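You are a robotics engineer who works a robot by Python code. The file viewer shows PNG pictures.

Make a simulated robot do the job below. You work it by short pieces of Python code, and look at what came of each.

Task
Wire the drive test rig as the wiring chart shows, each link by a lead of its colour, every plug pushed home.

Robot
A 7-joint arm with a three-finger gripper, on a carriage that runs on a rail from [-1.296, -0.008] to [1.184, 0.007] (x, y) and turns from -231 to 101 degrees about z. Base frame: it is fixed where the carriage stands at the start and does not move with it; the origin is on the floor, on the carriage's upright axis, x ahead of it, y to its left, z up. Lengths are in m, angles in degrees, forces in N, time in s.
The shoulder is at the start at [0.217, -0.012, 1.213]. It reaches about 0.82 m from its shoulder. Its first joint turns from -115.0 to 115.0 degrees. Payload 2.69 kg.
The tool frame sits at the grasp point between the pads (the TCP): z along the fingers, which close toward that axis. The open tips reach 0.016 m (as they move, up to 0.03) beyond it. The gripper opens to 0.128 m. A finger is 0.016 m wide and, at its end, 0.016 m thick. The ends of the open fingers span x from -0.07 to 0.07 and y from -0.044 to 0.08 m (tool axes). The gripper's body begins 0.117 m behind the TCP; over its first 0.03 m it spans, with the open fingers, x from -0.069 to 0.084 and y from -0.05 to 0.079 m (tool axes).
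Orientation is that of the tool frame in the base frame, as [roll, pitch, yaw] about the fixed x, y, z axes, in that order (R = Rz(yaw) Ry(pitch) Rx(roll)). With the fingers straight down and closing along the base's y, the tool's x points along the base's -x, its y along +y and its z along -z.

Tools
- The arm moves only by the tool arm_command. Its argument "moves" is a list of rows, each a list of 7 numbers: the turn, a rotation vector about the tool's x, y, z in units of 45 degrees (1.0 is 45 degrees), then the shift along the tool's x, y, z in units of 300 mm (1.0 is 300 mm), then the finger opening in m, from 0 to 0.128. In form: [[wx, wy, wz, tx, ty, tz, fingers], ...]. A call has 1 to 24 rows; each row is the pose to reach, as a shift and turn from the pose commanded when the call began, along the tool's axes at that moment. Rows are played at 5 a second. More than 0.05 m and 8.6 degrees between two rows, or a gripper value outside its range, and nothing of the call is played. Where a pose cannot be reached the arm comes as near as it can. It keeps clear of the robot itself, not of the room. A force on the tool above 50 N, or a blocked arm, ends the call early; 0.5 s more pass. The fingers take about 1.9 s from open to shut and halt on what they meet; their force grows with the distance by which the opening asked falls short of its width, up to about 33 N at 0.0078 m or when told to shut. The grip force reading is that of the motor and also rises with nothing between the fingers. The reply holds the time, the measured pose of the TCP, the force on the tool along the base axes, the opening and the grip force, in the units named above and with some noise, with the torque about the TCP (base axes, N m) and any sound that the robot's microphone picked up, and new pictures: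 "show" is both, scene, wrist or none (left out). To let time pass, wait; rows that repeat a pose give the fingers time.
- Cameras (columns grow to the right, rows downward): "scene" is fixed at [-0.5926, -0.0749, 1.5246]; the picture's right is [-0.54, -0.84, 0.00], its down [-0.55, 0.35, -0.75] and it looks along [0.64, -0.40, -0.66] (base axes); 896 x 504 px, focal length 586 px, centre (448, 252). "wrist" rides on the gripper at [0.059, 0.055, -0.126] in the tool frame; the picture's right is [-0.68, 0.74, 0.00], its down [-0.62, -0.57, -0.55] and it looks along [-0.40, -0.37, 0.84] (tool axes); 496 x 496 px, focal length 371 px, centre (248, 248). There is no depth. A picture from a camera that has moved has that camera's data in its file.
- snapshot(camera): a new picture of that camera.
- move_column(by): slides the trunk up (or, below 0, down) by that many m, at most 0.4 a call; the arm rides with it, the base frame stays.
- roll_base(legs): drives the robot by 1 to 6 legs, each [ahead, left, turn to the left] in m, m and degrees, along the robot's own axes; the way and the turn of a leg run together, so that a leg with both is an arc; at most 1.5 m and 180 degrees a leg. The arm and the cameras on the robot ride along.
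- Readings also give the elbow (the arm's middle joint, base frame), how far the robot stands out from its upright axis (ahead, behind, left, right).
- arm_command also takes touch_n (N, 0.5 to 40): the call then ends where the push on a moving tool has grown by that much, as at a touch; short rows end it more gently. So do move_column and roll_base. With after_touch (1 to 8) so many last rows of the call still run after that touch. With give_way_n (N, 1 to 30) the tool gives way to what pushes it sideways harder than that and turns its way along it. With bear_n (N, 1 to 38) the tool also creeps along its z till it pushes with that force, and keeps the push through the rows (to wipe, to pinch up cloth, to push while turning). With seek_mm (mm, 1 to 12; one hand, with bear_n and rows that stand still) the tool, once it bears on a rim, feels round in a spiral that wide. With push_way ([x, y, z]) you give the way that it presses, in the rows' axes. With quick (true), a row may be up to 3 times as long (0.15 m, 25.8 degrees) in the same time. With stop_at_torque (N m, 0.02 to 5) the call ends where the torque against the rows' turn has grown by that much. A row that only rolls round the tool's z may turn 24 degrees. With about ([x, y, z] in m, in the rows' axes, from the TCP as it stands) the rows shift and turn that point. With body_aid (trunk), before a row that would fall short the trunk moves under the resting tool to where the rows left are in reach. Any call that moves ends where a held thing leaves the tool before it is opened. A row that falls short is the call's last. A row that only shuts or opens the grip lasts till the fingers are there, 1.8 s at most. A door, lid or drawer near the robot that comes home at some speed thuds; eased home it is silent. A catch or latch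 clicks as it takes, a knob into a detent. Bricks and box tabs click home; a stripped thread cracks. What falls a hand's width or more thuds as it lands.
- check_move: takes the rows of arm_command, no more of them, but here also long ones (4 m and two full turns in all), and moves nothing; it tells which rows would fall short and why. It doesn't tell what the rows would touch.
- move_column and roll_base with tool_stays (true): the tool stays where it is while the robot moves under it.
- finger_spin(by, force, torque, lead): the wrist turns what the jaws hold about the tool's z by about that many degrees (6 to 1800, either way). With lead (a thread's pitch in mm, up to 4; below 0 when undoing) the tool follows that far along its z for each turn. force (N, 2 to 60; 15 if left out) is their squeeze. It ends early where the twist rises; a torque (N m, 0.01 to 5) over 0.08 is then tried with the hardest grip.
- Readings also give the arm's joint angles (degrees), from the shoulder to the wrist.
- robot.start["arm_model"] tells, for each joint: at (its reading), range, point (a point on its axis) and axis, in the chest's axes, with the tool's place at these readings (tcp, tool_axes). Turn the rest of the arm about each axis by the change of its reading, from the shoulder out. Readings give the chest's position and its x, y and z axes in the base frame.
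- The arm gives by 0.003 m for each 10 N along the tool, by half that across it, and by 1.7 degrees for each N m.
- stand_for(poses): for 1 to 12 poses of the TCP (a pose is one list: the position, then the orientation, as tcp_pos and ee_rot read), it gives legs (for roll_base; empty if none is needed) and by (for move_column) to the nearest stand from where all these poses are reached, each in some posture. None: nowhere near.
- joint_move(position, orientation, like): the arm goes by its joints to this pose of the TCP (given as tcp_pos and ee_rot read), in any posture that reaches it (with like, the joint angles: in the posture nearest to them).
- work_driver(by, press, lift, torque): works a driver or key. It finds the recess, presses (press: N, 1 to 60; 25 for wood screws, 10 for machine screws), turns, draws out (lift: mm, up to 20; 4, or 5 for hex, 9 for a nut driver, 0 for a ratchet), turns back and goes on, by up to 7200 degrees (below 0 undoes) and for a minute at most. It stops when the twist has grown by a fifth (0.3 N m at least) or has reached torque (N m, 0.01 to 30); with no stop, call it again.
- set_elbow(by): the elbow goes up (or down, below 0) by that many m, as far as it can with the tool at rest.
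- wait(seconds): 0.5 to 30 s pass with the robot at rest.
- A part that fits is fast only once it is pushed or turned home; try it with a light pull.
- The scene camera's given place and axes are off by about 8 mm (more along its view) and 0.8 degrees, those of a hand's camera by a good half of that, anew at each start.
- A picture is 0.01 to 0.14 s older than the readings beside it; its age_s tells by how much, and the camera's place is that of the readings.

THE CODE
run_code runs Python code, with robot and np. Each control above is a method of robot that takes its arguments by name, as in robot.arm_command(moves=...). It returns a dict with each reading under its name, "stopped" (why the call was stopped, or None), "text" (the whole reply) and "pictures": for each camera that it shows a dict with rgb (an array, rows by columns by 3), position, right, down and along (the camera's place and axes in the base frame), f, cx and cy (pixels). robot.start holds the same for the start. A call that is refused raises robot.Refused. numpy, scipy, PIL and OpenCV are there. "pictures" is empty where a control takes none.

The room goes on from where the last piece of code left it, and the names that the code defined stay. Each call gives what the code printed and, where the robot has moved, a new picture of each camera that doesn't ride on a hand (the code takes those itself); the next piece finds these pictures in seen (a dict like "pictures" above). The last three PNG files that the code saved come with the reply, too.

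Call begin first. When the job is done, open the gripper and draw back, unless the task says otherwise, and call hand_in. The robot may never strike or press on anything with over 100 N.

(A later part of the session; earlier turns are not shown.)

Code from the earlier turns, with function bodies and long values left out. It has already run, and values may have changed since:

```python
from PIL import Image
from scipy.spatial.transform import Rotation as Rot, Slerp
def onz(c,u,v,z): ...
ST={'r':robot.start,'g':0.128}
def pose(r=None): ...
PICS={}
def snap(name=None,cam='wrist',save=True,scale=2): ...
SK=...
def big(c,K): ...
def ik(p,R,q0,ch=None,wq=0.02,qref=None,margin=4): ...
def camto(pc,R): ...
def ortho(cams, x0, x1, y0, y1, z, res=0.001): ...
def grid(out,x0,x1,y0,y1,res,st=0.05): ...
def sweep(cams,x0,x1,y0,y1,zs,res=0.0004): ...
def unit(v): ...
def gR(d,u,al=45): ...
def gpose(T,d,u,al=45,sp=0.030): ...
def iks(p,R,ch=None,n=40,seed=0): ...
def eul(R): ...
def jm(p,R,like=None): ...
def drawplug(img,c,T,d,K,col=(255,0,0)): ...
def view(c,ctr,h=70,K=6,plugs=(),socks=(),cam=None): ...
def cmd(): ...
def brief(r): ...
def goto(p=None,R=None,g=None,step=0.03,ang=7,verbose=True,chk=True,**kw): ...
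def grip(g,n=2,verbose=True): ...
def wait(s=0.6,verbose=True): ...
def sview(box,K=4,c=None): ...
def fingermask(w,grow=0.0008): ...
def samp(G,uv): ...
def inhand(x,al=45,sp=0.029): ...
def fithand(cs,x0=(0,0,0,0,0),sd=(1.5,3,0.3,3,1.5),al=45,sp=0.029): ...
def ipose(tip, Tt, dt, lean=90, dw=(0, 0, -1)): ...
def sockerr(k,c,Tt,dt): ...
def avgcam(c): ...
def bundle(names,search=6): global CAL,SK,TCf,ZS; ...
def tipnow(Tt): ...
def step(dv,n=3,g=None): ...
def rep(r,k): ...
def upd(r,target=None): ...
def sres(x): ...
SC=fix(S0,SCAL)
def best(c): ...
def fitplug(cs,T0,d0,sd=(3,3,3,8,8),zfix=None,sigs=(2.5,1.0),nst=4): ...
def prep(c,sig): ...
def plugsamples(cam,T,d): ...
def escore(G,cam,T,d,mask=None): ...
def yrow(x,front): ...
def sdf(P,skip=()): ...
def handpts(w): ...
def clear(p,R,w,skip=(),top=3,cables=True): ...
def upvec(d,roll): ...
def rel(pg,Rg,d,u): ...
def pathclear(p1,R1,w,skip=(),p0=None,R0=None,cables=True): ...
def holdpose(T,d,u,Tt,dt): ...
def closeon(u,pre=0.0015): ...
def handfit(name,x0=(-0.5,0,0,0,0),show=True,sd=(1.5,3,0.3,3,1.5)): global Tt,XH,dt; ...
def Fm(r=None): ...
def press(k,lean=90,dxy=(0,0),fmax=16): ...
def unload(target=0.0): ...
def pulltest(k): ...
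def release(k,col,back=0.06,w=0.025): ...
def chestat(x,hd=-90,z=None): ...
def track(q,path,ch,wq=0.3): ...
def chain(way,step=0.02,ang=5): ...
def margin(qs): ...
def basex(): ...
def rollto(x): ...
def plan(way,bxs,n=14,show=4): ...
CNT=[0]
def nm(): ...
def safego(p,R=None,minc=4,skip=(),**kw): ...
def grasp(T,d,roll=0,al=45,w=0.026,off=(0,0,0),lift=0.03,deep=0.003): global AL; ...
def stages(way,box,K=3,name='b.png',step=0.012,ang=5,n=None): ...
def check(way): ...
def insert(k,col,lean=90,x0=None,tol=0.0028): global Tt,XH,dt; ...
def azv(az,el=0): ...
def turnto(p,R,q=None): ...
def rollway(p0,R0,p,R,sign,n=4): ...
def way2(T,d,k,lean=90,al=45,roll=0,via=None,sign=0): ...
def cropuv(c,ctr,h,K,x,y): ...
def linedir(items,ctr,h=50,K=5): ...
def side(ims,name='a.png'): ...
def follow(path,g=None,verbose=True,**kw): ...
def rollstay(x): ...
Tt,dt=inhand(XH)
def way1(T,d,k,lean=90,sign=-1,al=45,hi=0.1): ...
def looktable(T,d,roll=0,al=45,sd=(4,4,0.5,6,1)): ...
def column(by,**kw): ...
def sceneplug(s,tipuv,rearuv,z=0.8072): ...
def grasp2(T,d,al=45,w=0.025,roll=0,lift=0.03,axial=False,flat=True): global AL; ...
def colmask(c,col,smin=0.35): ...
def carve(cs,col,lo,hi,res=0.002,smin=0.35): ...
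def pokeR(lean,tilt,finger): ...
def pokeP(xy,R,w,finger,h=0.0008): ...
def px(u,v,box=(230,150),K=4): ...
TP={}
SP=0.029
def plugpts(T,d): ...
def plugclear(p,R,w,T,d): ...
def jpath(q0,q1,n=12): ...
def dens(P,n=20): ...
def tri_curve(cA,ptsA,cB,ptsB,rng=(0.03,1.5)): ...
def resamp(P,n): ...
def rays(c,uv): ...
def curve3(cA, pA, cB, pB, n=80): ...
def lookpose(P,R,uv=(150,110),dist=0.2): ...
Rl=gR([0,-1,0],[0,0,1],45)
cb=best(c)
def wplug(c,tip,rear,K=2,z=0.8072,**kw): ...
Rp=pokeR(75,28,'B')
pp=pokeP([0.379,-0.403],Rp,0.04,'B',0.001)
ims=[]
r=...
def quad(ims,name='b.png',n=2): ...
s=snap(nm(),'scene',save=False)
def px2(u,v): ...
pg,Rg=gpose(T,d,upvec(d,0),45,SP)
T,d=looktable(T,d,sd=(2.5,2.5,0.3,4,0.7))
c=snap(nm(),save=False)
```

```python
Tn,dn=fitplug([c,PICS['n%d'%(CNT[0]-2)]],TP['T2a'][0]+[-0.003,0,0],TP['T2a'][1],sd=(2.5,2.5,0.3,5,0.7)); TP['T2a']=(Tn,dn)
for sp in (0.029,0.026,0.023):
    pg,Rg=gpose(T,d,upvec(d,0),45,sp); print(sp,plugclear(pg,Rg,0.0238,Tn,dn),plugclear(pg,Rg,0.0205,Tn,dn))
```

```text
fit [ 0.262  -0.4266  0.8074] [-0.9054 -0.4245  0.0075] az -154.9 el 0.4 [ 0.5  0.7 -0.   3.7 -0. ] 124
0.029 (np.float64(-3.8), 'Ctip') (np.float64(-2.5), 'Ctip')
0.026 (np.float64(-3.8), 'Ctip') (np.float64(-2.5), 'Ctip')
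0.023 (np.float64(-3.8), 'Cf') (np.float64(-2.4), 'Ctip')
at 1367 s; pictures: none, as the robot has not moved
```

```python
u=upvec(d,0);pg,Rg=gpose(T,d,u,45,SP); lat=Rg[:,0]*np.sign(Rg[:,0]@(T-Tn))
ok,T,d=grasp2(T+lat*0.0012,d,w=0.0238); print(ok)
sview((230,130,390,250),5).save('b.png')
```

```text
fit [ 0.3021 -0.4462  0.8072] [-0.6344 -0.773   0.0001] az -129.4 el 0.0 [ 0.1  1.8  0.  -0.1  0. ] 111
cage [ 6.7  0.7 -0.2] moved 1.8 mm 0.1 deg
  touch: stopped in row 6: the force on the tool changed by as much a [0.3282, -0.4159, 0.8309]
t 1378.8 p [0.3296, -0.4161, 0.8306] rot [134.7, 0.0, -39.6] F [0.27, -0.51, 2.57] T [-0.04, 0.01, 0.03] w 0.0169 gf 25.8
rel [ 0.   0.8 -0.9] [-0.3  0.1  0.3]
inhand [-0.97  0.74  0.03 -0.24 -0.8 ] 105 w 0.0169
True
at 1382 s; pictures: scene, a.png, b.png
```

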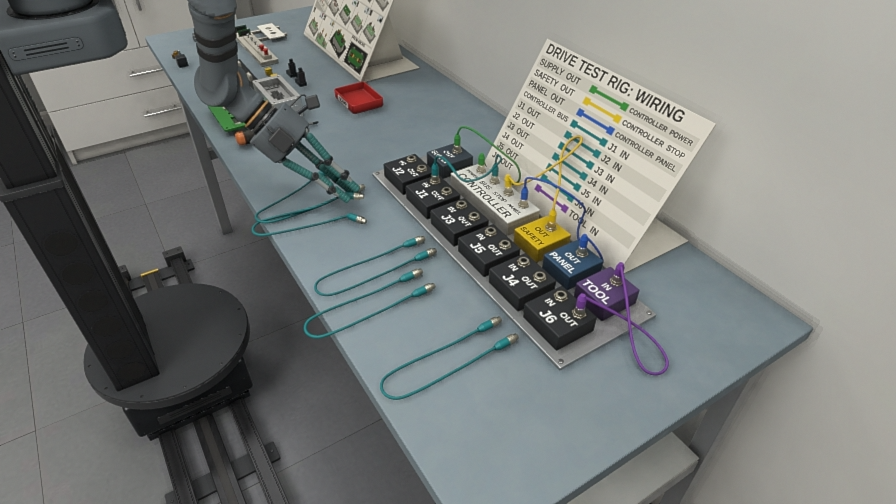

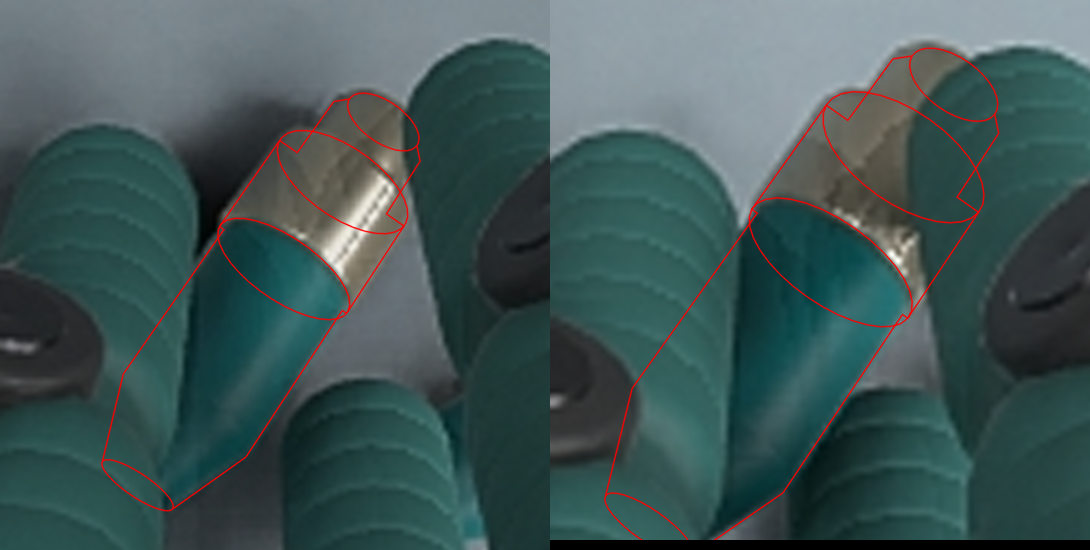

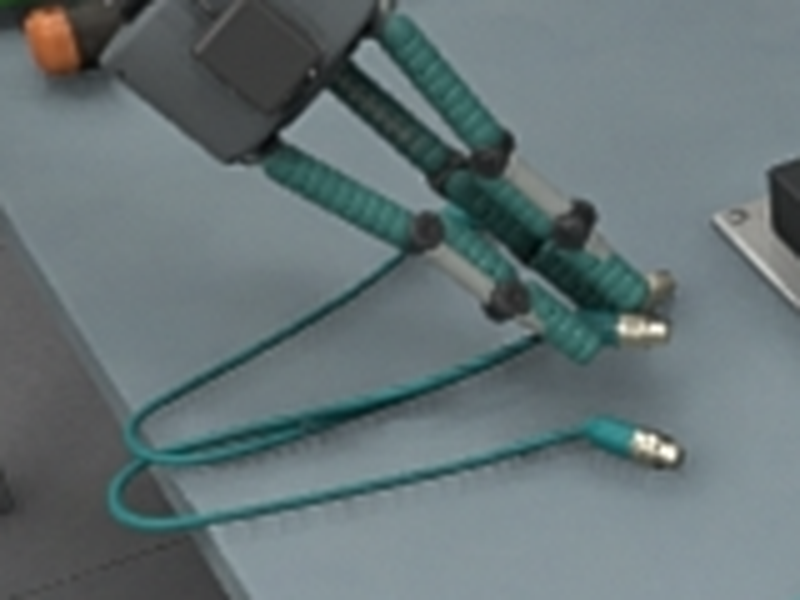

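```python
Tp=np.array([0.426,-0.462,0.8072]); dp=azv(-74)
pp,Rp=holdpose(Tp,dp,[0,0,1],Tt,dt)
print(check([(pp+[0,0,0.035],Rp),(pp,Rp)]))
safego(cmd()[0]+[0,0,0.008]); safego(pp+[0,0,0.035],Rp,step=0.008); wait(0.5,False)
i1=sview((230,130,390,250),5)
goto(pp+[0,0,0.008],Rp,step=0.005,verbose=False); wait(0.5,False)
c=snap(nm(),save=False); Image.fromarray(big(c,2)).save('a.png')
side([i1,sview((230,130,390,250),5)],'b.png')
```

```text
every row is in reach
at 1392 s; pictures: scene, a.png, b.png
```

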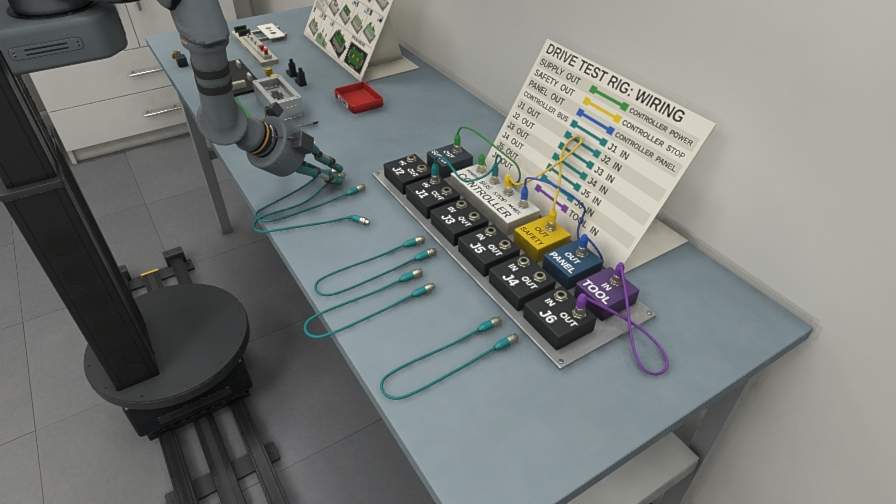

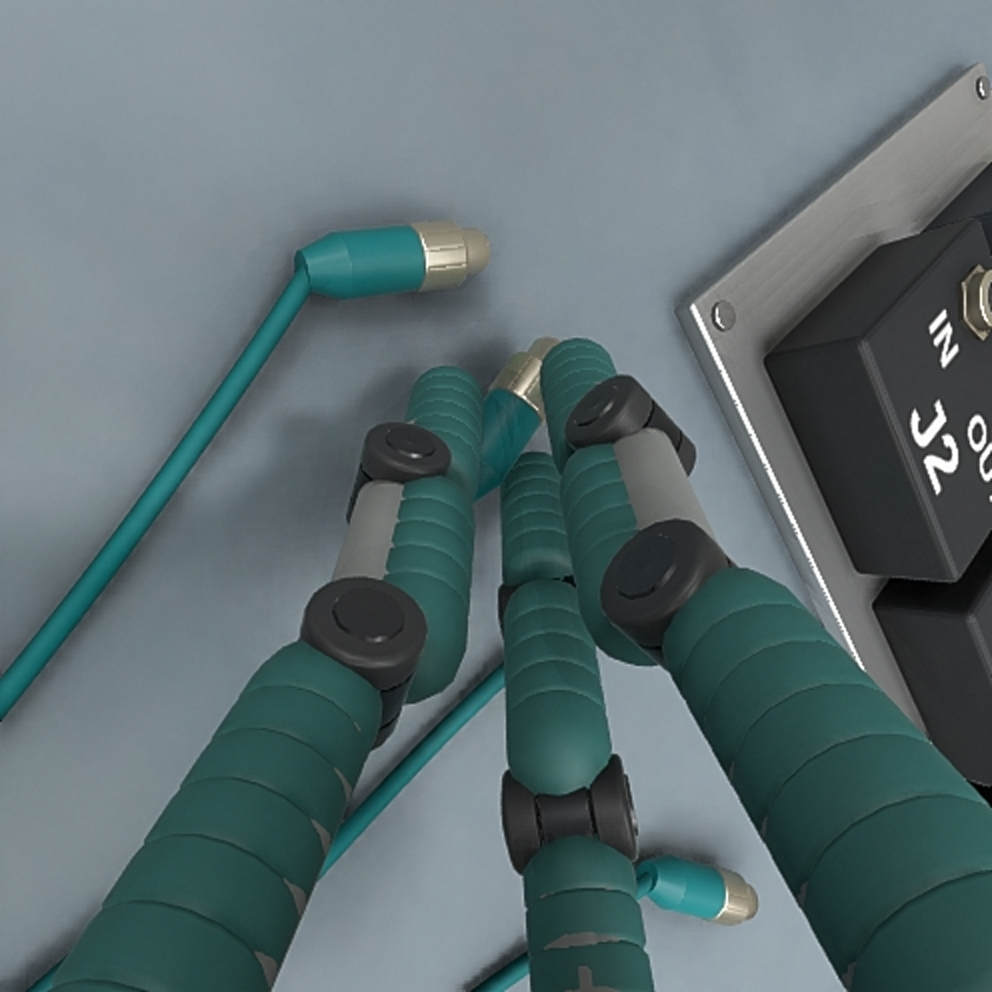

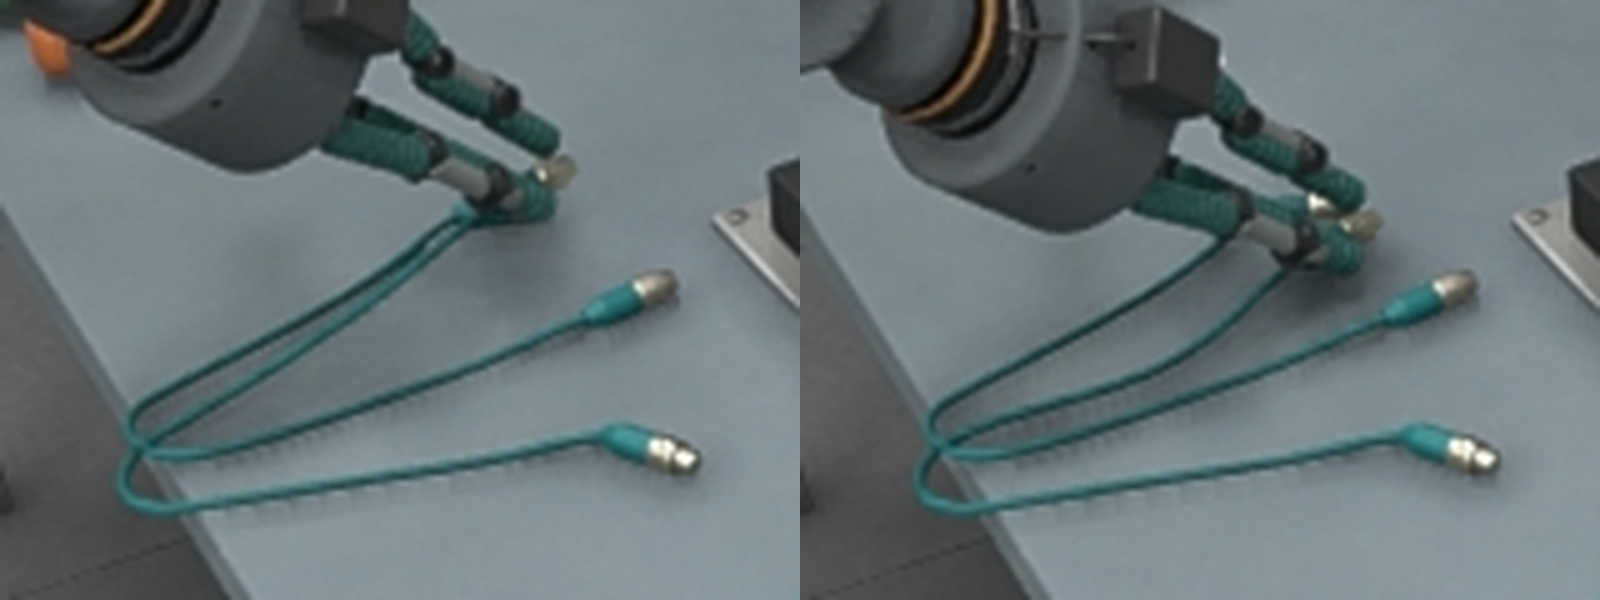

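```python
r=goto(pp-[0,0,0.002],Rp,step=0.002,touch_n=2,verbose=False)
step([0,0,0.001],2)
grip(0.0205,1,False); grip(0.026,1,False)
goto(cmd()[0]+[0,0,0.02],step=0.005,verbose=False); safego(cmd()[0]+[0,0,0.12],step=0.02); wait(1,False)
s=snap(nm(),'scene',save=False); sview((230,130,390,250),7,s).save('b.png')
```

```text
touch: stopped in row 6: the force on the tool changed by as much a [0.4141, -0.4216, 0.8316]
at 1401 s; pictures: scene, b.png
```

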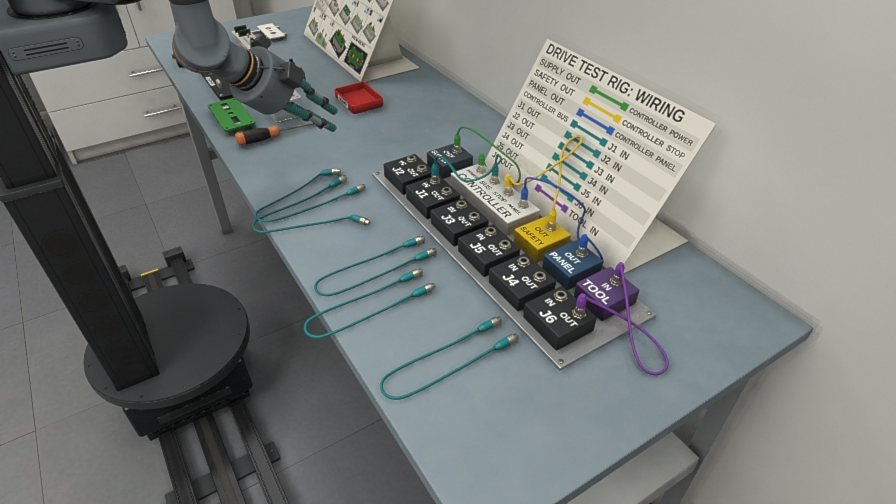

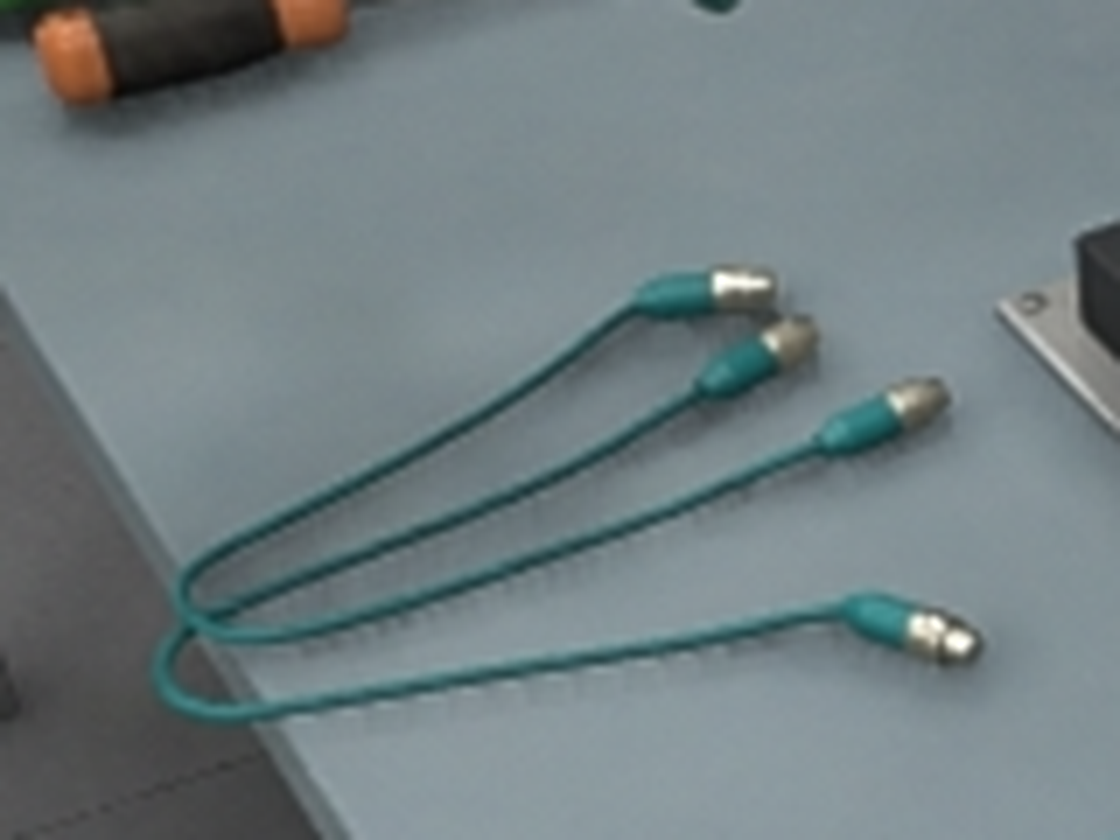

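```python
def px3(u,v): return (230+u/7-0.5,130+v/7-0.5)
TP['T1a']=sceneplug(s,px3(948,392),px3(818,442)); TP['T1b']=sceneplug(s,px3(776,287),px3(638,299)); TP['T2b']=sceneplug(s,px3(812,331),px3(700,388)); TP['T2a']=sceneplug(s,px3(980,645),px3(845,605))
print('screwdriver',onz(SC,238,139,0.81).round(3),onz(SC,318,123,0.803).round(3),'tray',onz(SC,360,112,0.80).round(3))
T,d=TP['T1a']; T=T+[-0.003,0,0]
T_,d_=inhand([-1,0,0,0,0],45,SP)
def wayD(T,d,k,lean,up,land,sign=-1):
    pg,Rg=gpose(T,d,upvec(d,0),45,SP); pI,RI=ipose(SK[k],T_,d_,lean); up=np.array(up,float)
    a=np.array([(pg[0]+up[0])/2,(pg[1]+up[1])/2,1.0]); b=np.array([up[0],up[1],1.1]); L=np.array([land[0],land[1],1.16])
    return [(pg+[0,0,0.16],Rg),(pg,Rg),(a,Rg)]+rollway(a,Rg,b,RI,sign)+[(np.array([up[0],up[1],1.21]),RI),(L,RI),((L+pI)/2,RI),(pI+[0,0,0.03],RI),(pI,RI)]
for ln in (45,60):
    W=wayD(T,d,'J2I',ln,(0.49,-0.42),(0.54,-0.38)); print(ln); bx,q=plan(W,[0.75,0.85,0.95,1.05],n=12)
```

```text
len 0.04516519883907984
fit [ 0.3766 -0.4821  0.8071] [ 0.1237 -0.9923  0.0006] az -82.9 el 0.0 [-2.5  1.2 -0.1 -2.6  0. ] 116
len 0.04307283600717444
fit [ 0.4592 -0.4633  0.8072] [-0.3109 -0.9504  0.0042] az -108.1 el 0.2 [-1.9  1.1 -0.  -4.   0.2] 100
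len 0.043746185499965125
fit [ 0.4294 -0.4619  0.8072] [ 0.298  -0.9546  0.0004] az -72.7 el 0.0 [-2.   0.7 -0.1 -2.9  0. ] 125
len 0.04433770903804762
fit [ 0.2587 -0.434   0.8072] [-0.8453 -0.5343  0.004 ] az -147.7 el 0.2 [-1.8  2.1 -0.   1.3  0.2] 104
screwdriver [ 0.706 -0.312  0.81 ] [ 0.694 -0.509  0.803] tray [ 0.697 -0.627  0.8  ]
45
plan 8 0.85 [  37.   45.   59.   89. -100.  -61.  148.] [ 56.  10.  30.  24.  54. 104.  26.] 8
plan -3 0.75 [ 18.  66.  53. 108. -94. -57. 131.] [ 34.   1.  20.  11.  60. 108.  44.] 16
plan -30 0.85 [ -1.  88.  79.  39.  23.  86. -49.] [  1. -29.  52.  22. 124.  79.  32.] 6
plan -32 0.85 [ 22.  63.  64.  77.  38.  68. -60.] [ 39.  -2.  38.  36.  70.  97. -31.] 7
60
plan 12 0.85 [  37.   45.   59.   89. -100.  -61.  148.] [ 72.  13.  36.  27.  56. 104.  26.] 5
plan 2 0.75 [ 18.  66.  53. 108. -94. -57. 131.] [ 50.   2.  28.  13.  59. 108.  44.] 7
plan -38 0.75 [-23. 108.  68.  67.  34.  72. -56.] [ -7. -32.  42.  35.  65.  93. -37.] 13
plan -38 0.85 [ -1.  88.  79.  39.  23.  86. -49.] [ -1. -37.  53.  15. 115.  79.  -0.] 7
at 1401 s; pictures: none, as the robot has not moved
```

```python
grip(0.06,1,False)
rollto(0.85)
W=wayD(T,d,'J2I',50,(0.49,-0.42),(0.54,-0.38))
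safego(*W[0],step=0.02); print(ST['r']['joint angles']); t=check(W); print(t)
T,d=looktable(T,d,sd=(2.5,2.5,0.3,4,0.7))
if t.startswith('every'):
    ok,T,d=grasp2(T,d); print(ok)
sview((230,110,410,250),5).save('b.png')
```

```text
base [0.8492, 0.007, -90.4] [0.5137, -0.4215, 0.9706] None
[56.8, 17.3, 55.7, 99.3, -91.7, -54.9, 139.5]
every row is in reach
fit [ 0.3747 -0.4823  0.8071] [ 0.1233 -0.9924  0.0007] az -82.9 el 0.0 [ 0.3 -1.  -0.1  0.   0. ] 146
fit [ 0.3743 -0.4821  0.8069] [ 0.119  -0.9929 -0.0011] az -83.2 el -0.1 [-0.2  0.2 -0.1  0.2 -0.1] 125
fit [ 0.3754 -0.482   0.8071] [ 0.1483 -0.9889 -0.002 ] az -81.5 el -0.1 [ 0.  -0.5 -0.  -1.7 -0.1] 115
cage [4.8 0.3 2.1] moved 0.2 mm 1.7 deg
  touch: stopped in row 5: the force on the tool changed by as much a [0.3686, -0.4426, 0.8323]
t 1421.9 p [0.3677, -0.4416, 0.8311] rot [134.9, 0.1, 6.7] F [-1.37, 0.61, 2.45] T [-0.01, 0.01, 0.01] w 0.0168 gf 26.1
rel [ 1.4  0.7 -1. ] [ 0.2 -0.4 -1.7]
inhand [-1.23 -0.2   0.05  0.77 -0.17] 102 w 0.0168
True
at 1425 s; pictures: scene, a.png, b.png
```

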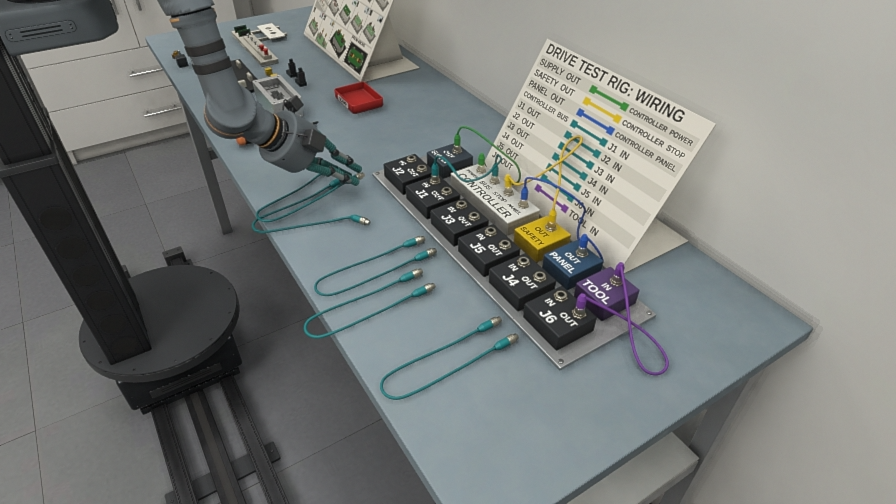

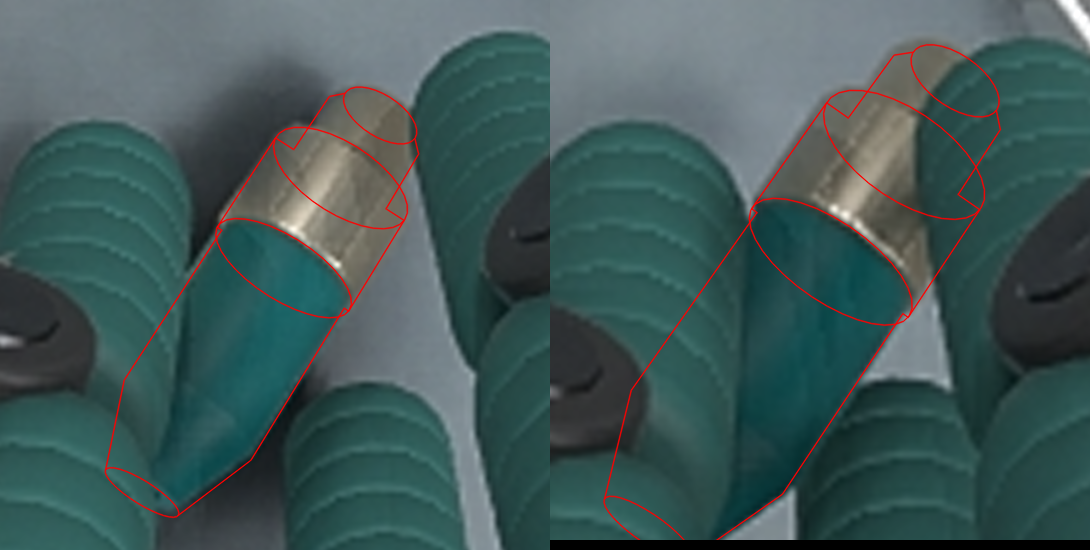

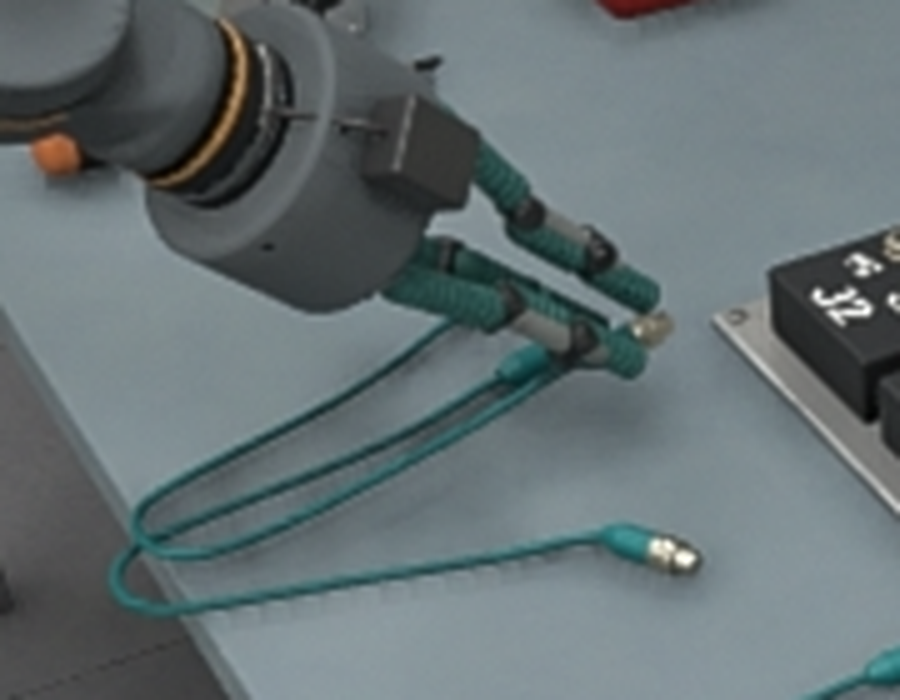

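```python
p0,R0=cmd()
stages([(np.array([0.41,-0.45,0.92]),R0),(np.array([0.47,-0.45,1.0]),R0),(np.array([0.50,-0.45,1.07]),R0)],(200,40,420,260),3)
print(Fm(ST['r']))
```

```text
[-0.07 -0.34 -0.11]
at 1436 s; pictures: scene, b.png
```

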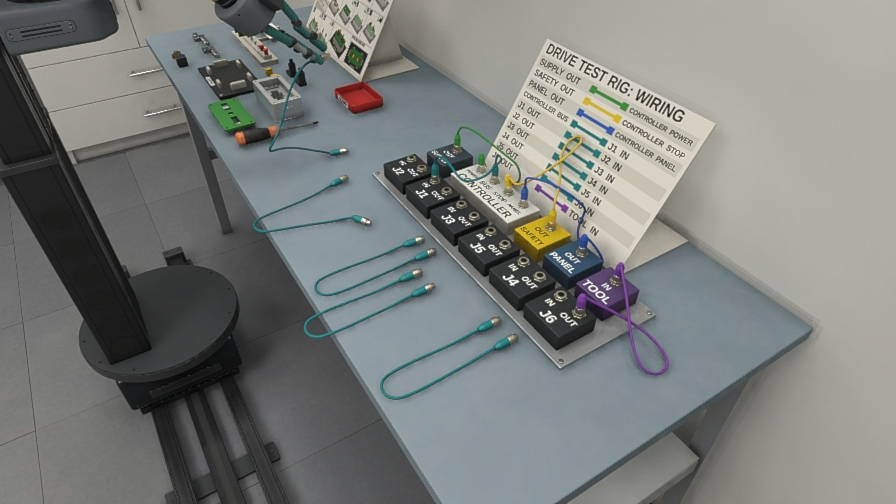

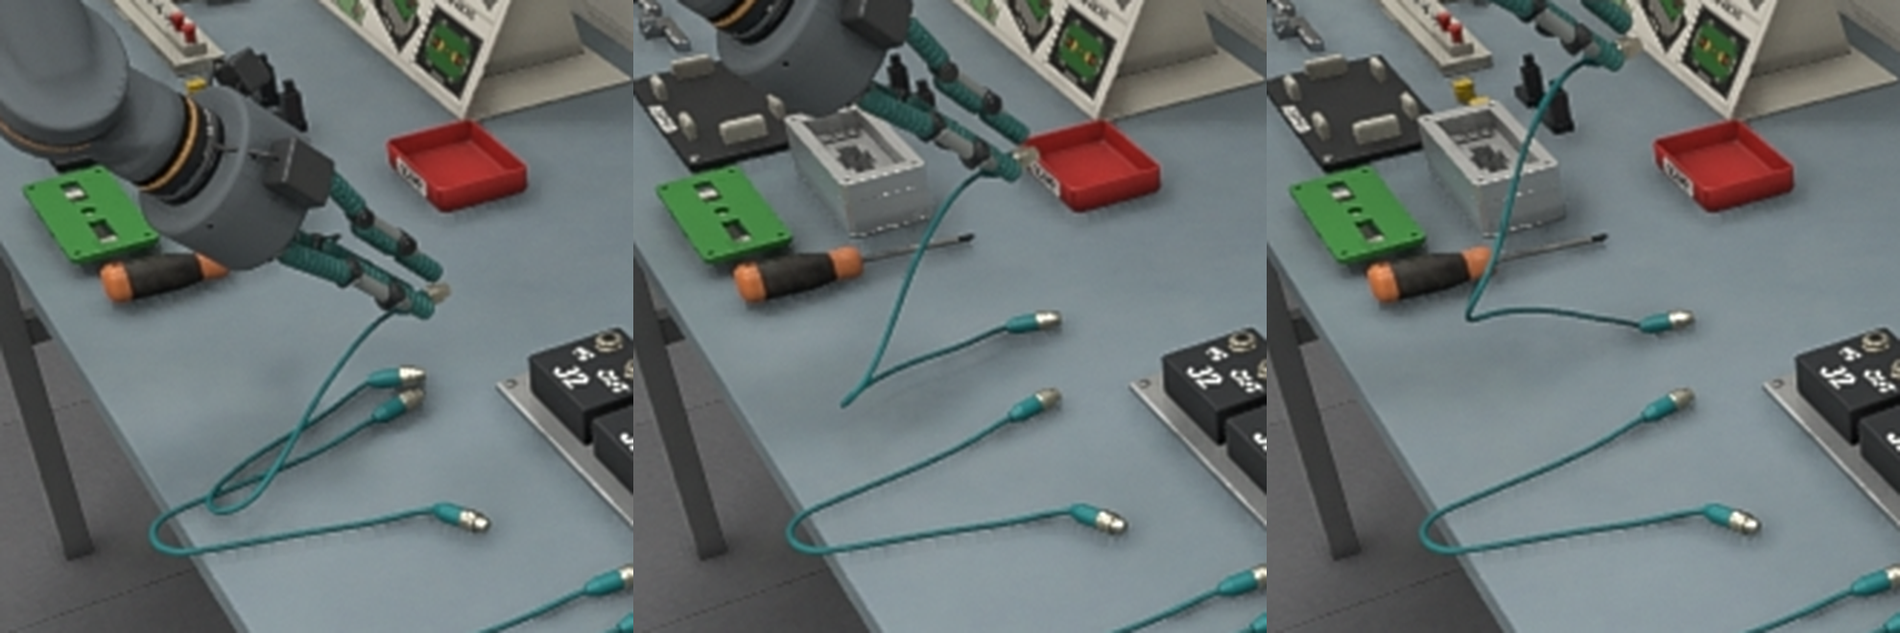

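```python
LN=50
pI,RI=ipose(SK['J2I']+[0,0,0.02],Tt,dt,LN)
p0,R0=cmd()
way=rollway(p0,R0,np.array([0.54,-0.44,1.10]),RI,-1,3)+[(np.array([0.55,-0.43,1.21]),RI)]
print(check(way))
stages(way,(200,0,420,240),3)
print(Fm(ST['r']),ST['r']['joint angles'])
```

```text
every row is in reach
[-0.23 -0.23 -0.64] [-13.0, 84.6, -1.8, 136.4, -93.7, -26.3, -6.1]
at 1451 s; pictures: scene, b.png
```

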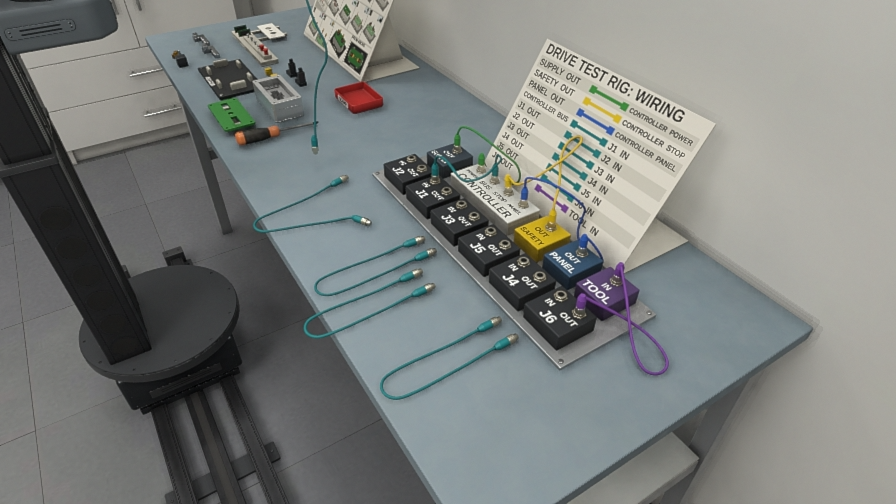

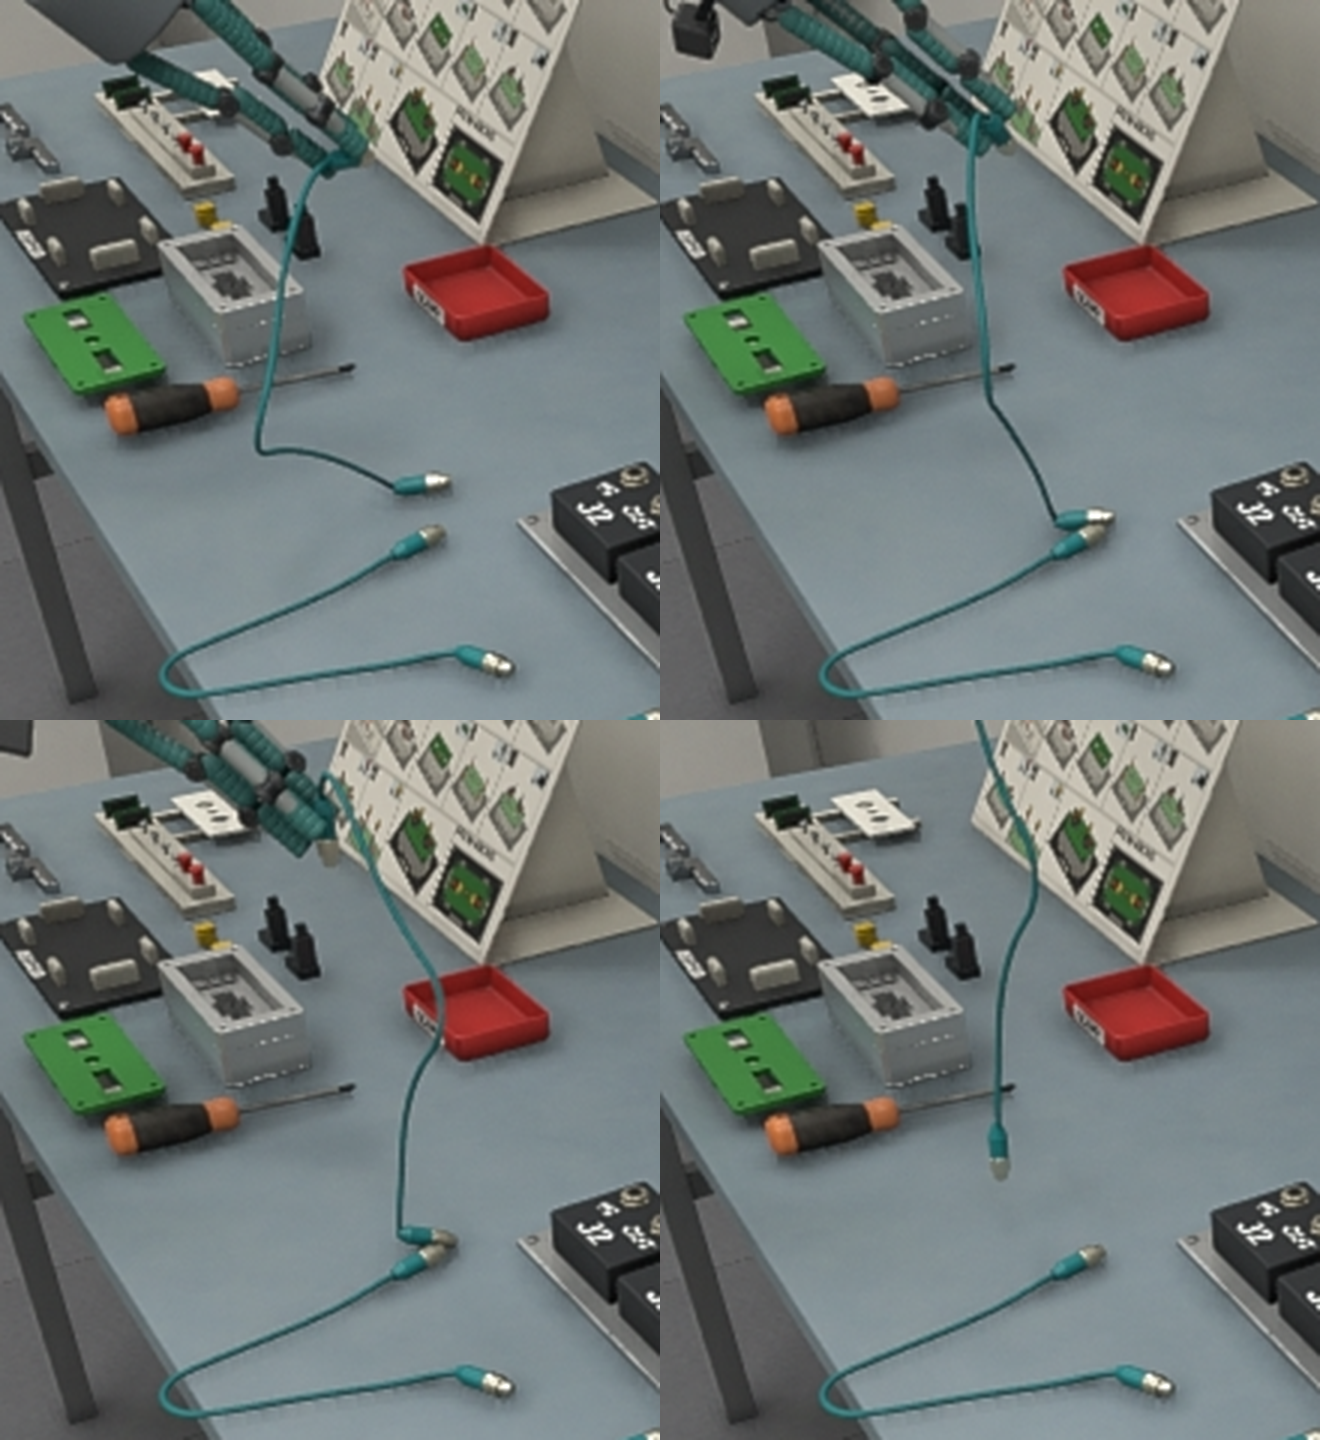

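```python
print((onz(SC,313.5,152.5,1.21-0.368)-cmd()[0]).round(3))
way=[(np.array(p),RI) for p in [(0.585,-0.40,1.19),(0.585,-0.40,1.163),(0.56,-0.43,1.135),(0.53,-0.465,1.095),(0.485,-0.51,1.035),(0.43,-0.55,0.97)]]
print(check(way+[(pI,RI)]))
stages(way,(230,20,450,220),3,step=0.008)
print(Fm(ST['r']),ST['r']['joint angles'])
```

```text
[-0.046  0.005 -0.368]
every row is in reach
[-0.05  0.26 -0.35] [-25.1, 85.6, 62.2, 90.5, -36.3, -25.5, -58.1]
at 1470 s; pictures: scene, b.png
```

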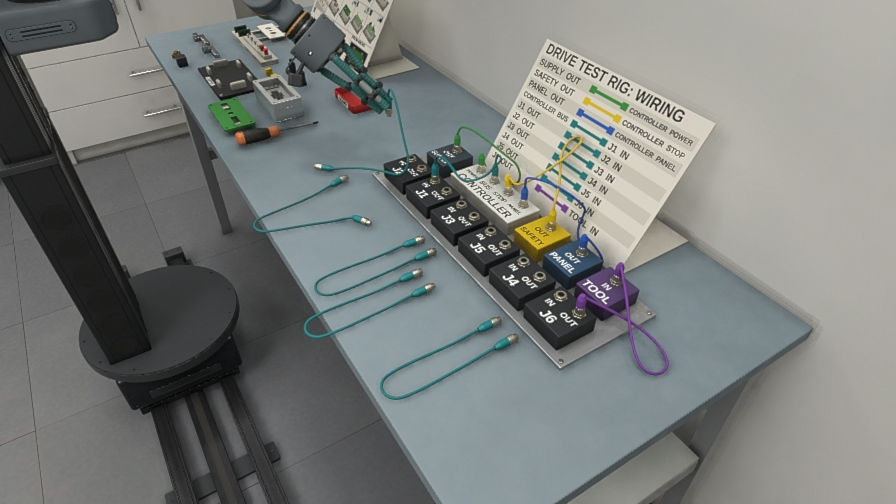

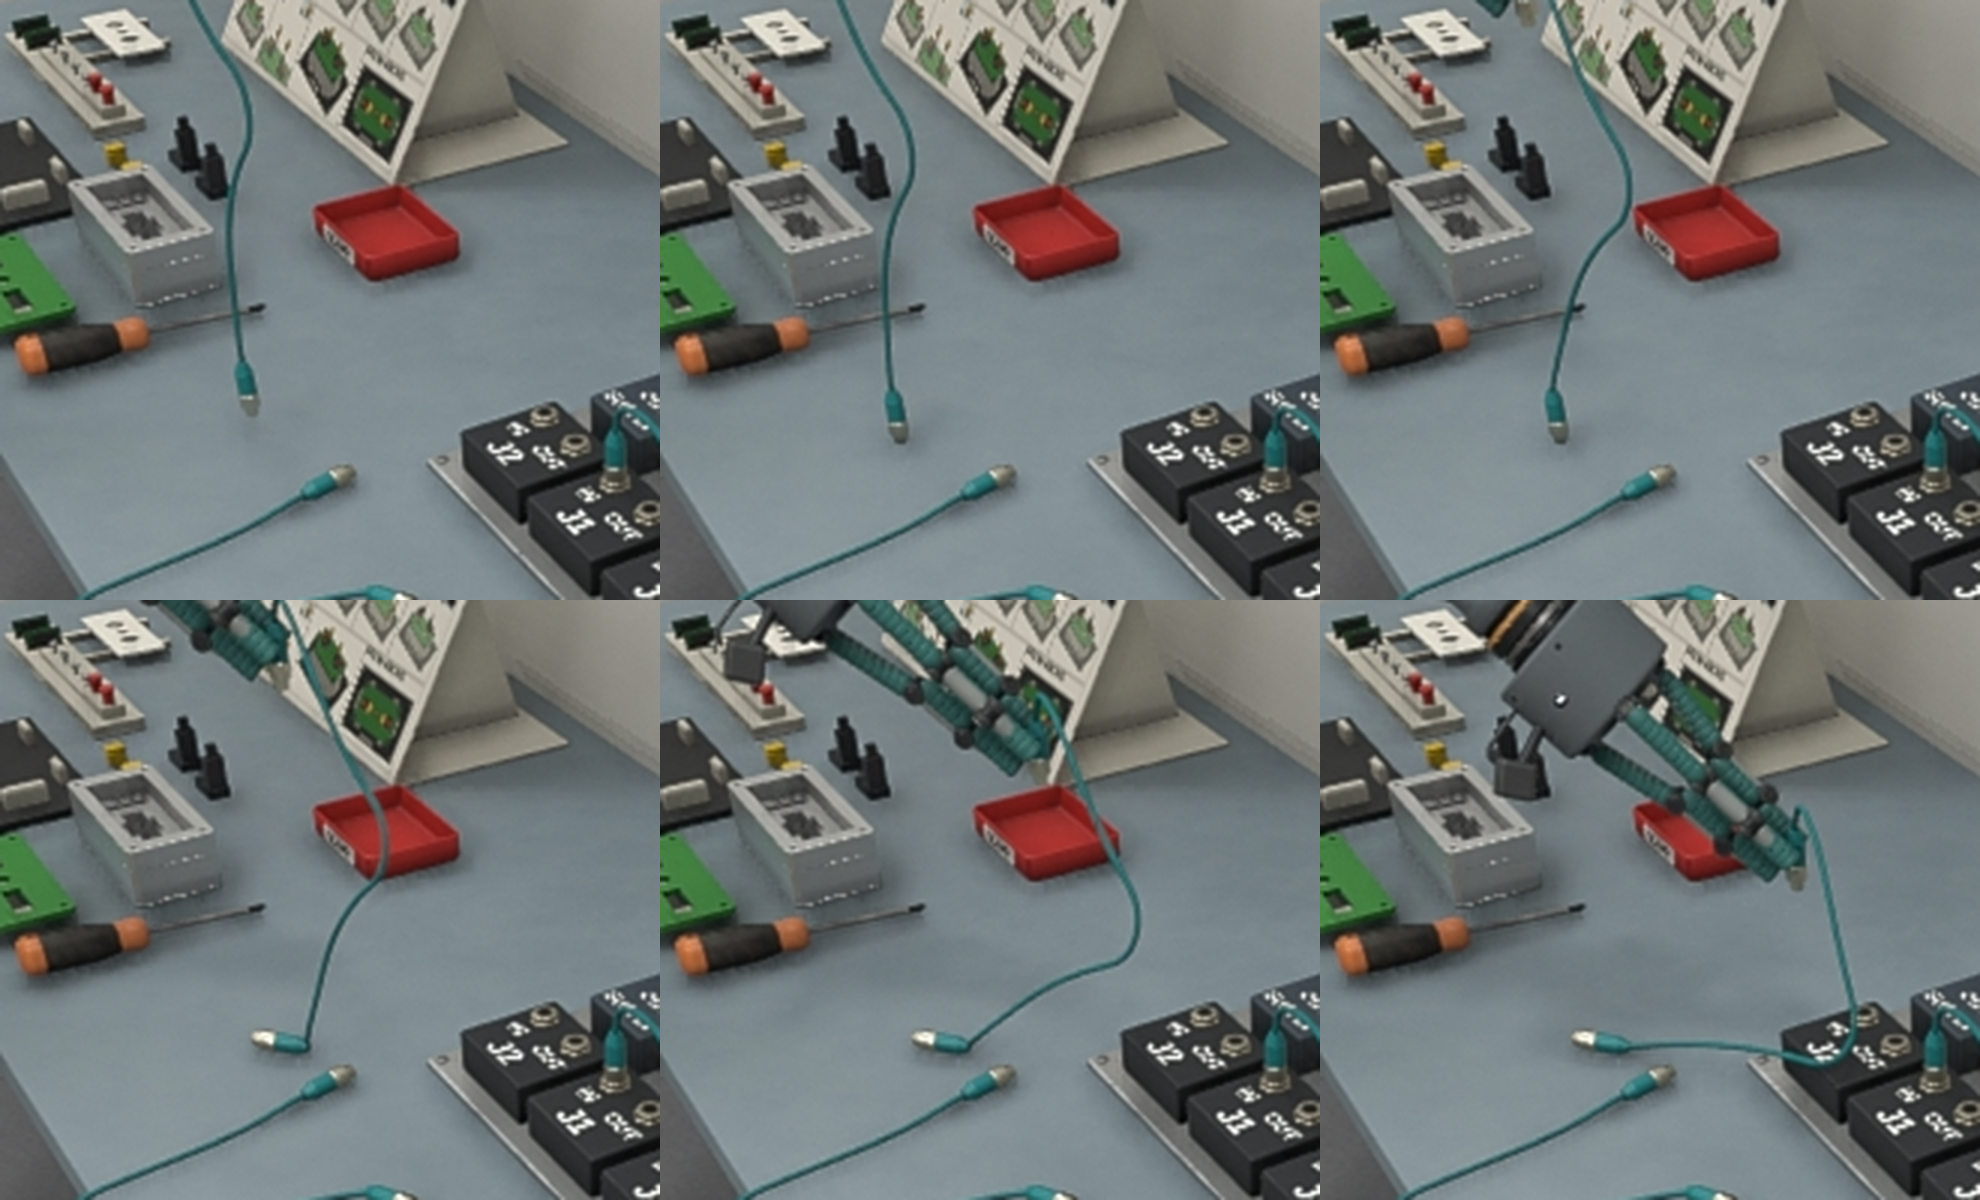

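```python
stages([(pI+[0.01,0,0.035],RI),(pI,RI)],(290,70,490,230),4,step=0.008)
print(Fm(ST['r']),ST['r']['joint angles'])
c=snap(nm(),save=False); Image.fromarray(big(c,2)).save('a.png')
```

```text
[-0.31 -0.08 -0.01] [-12.6, 73.0, 75.5, 76.0, -38.5, -24.4, -56.2]
at 1478 s; pictures: scene, b.png, a.png
```

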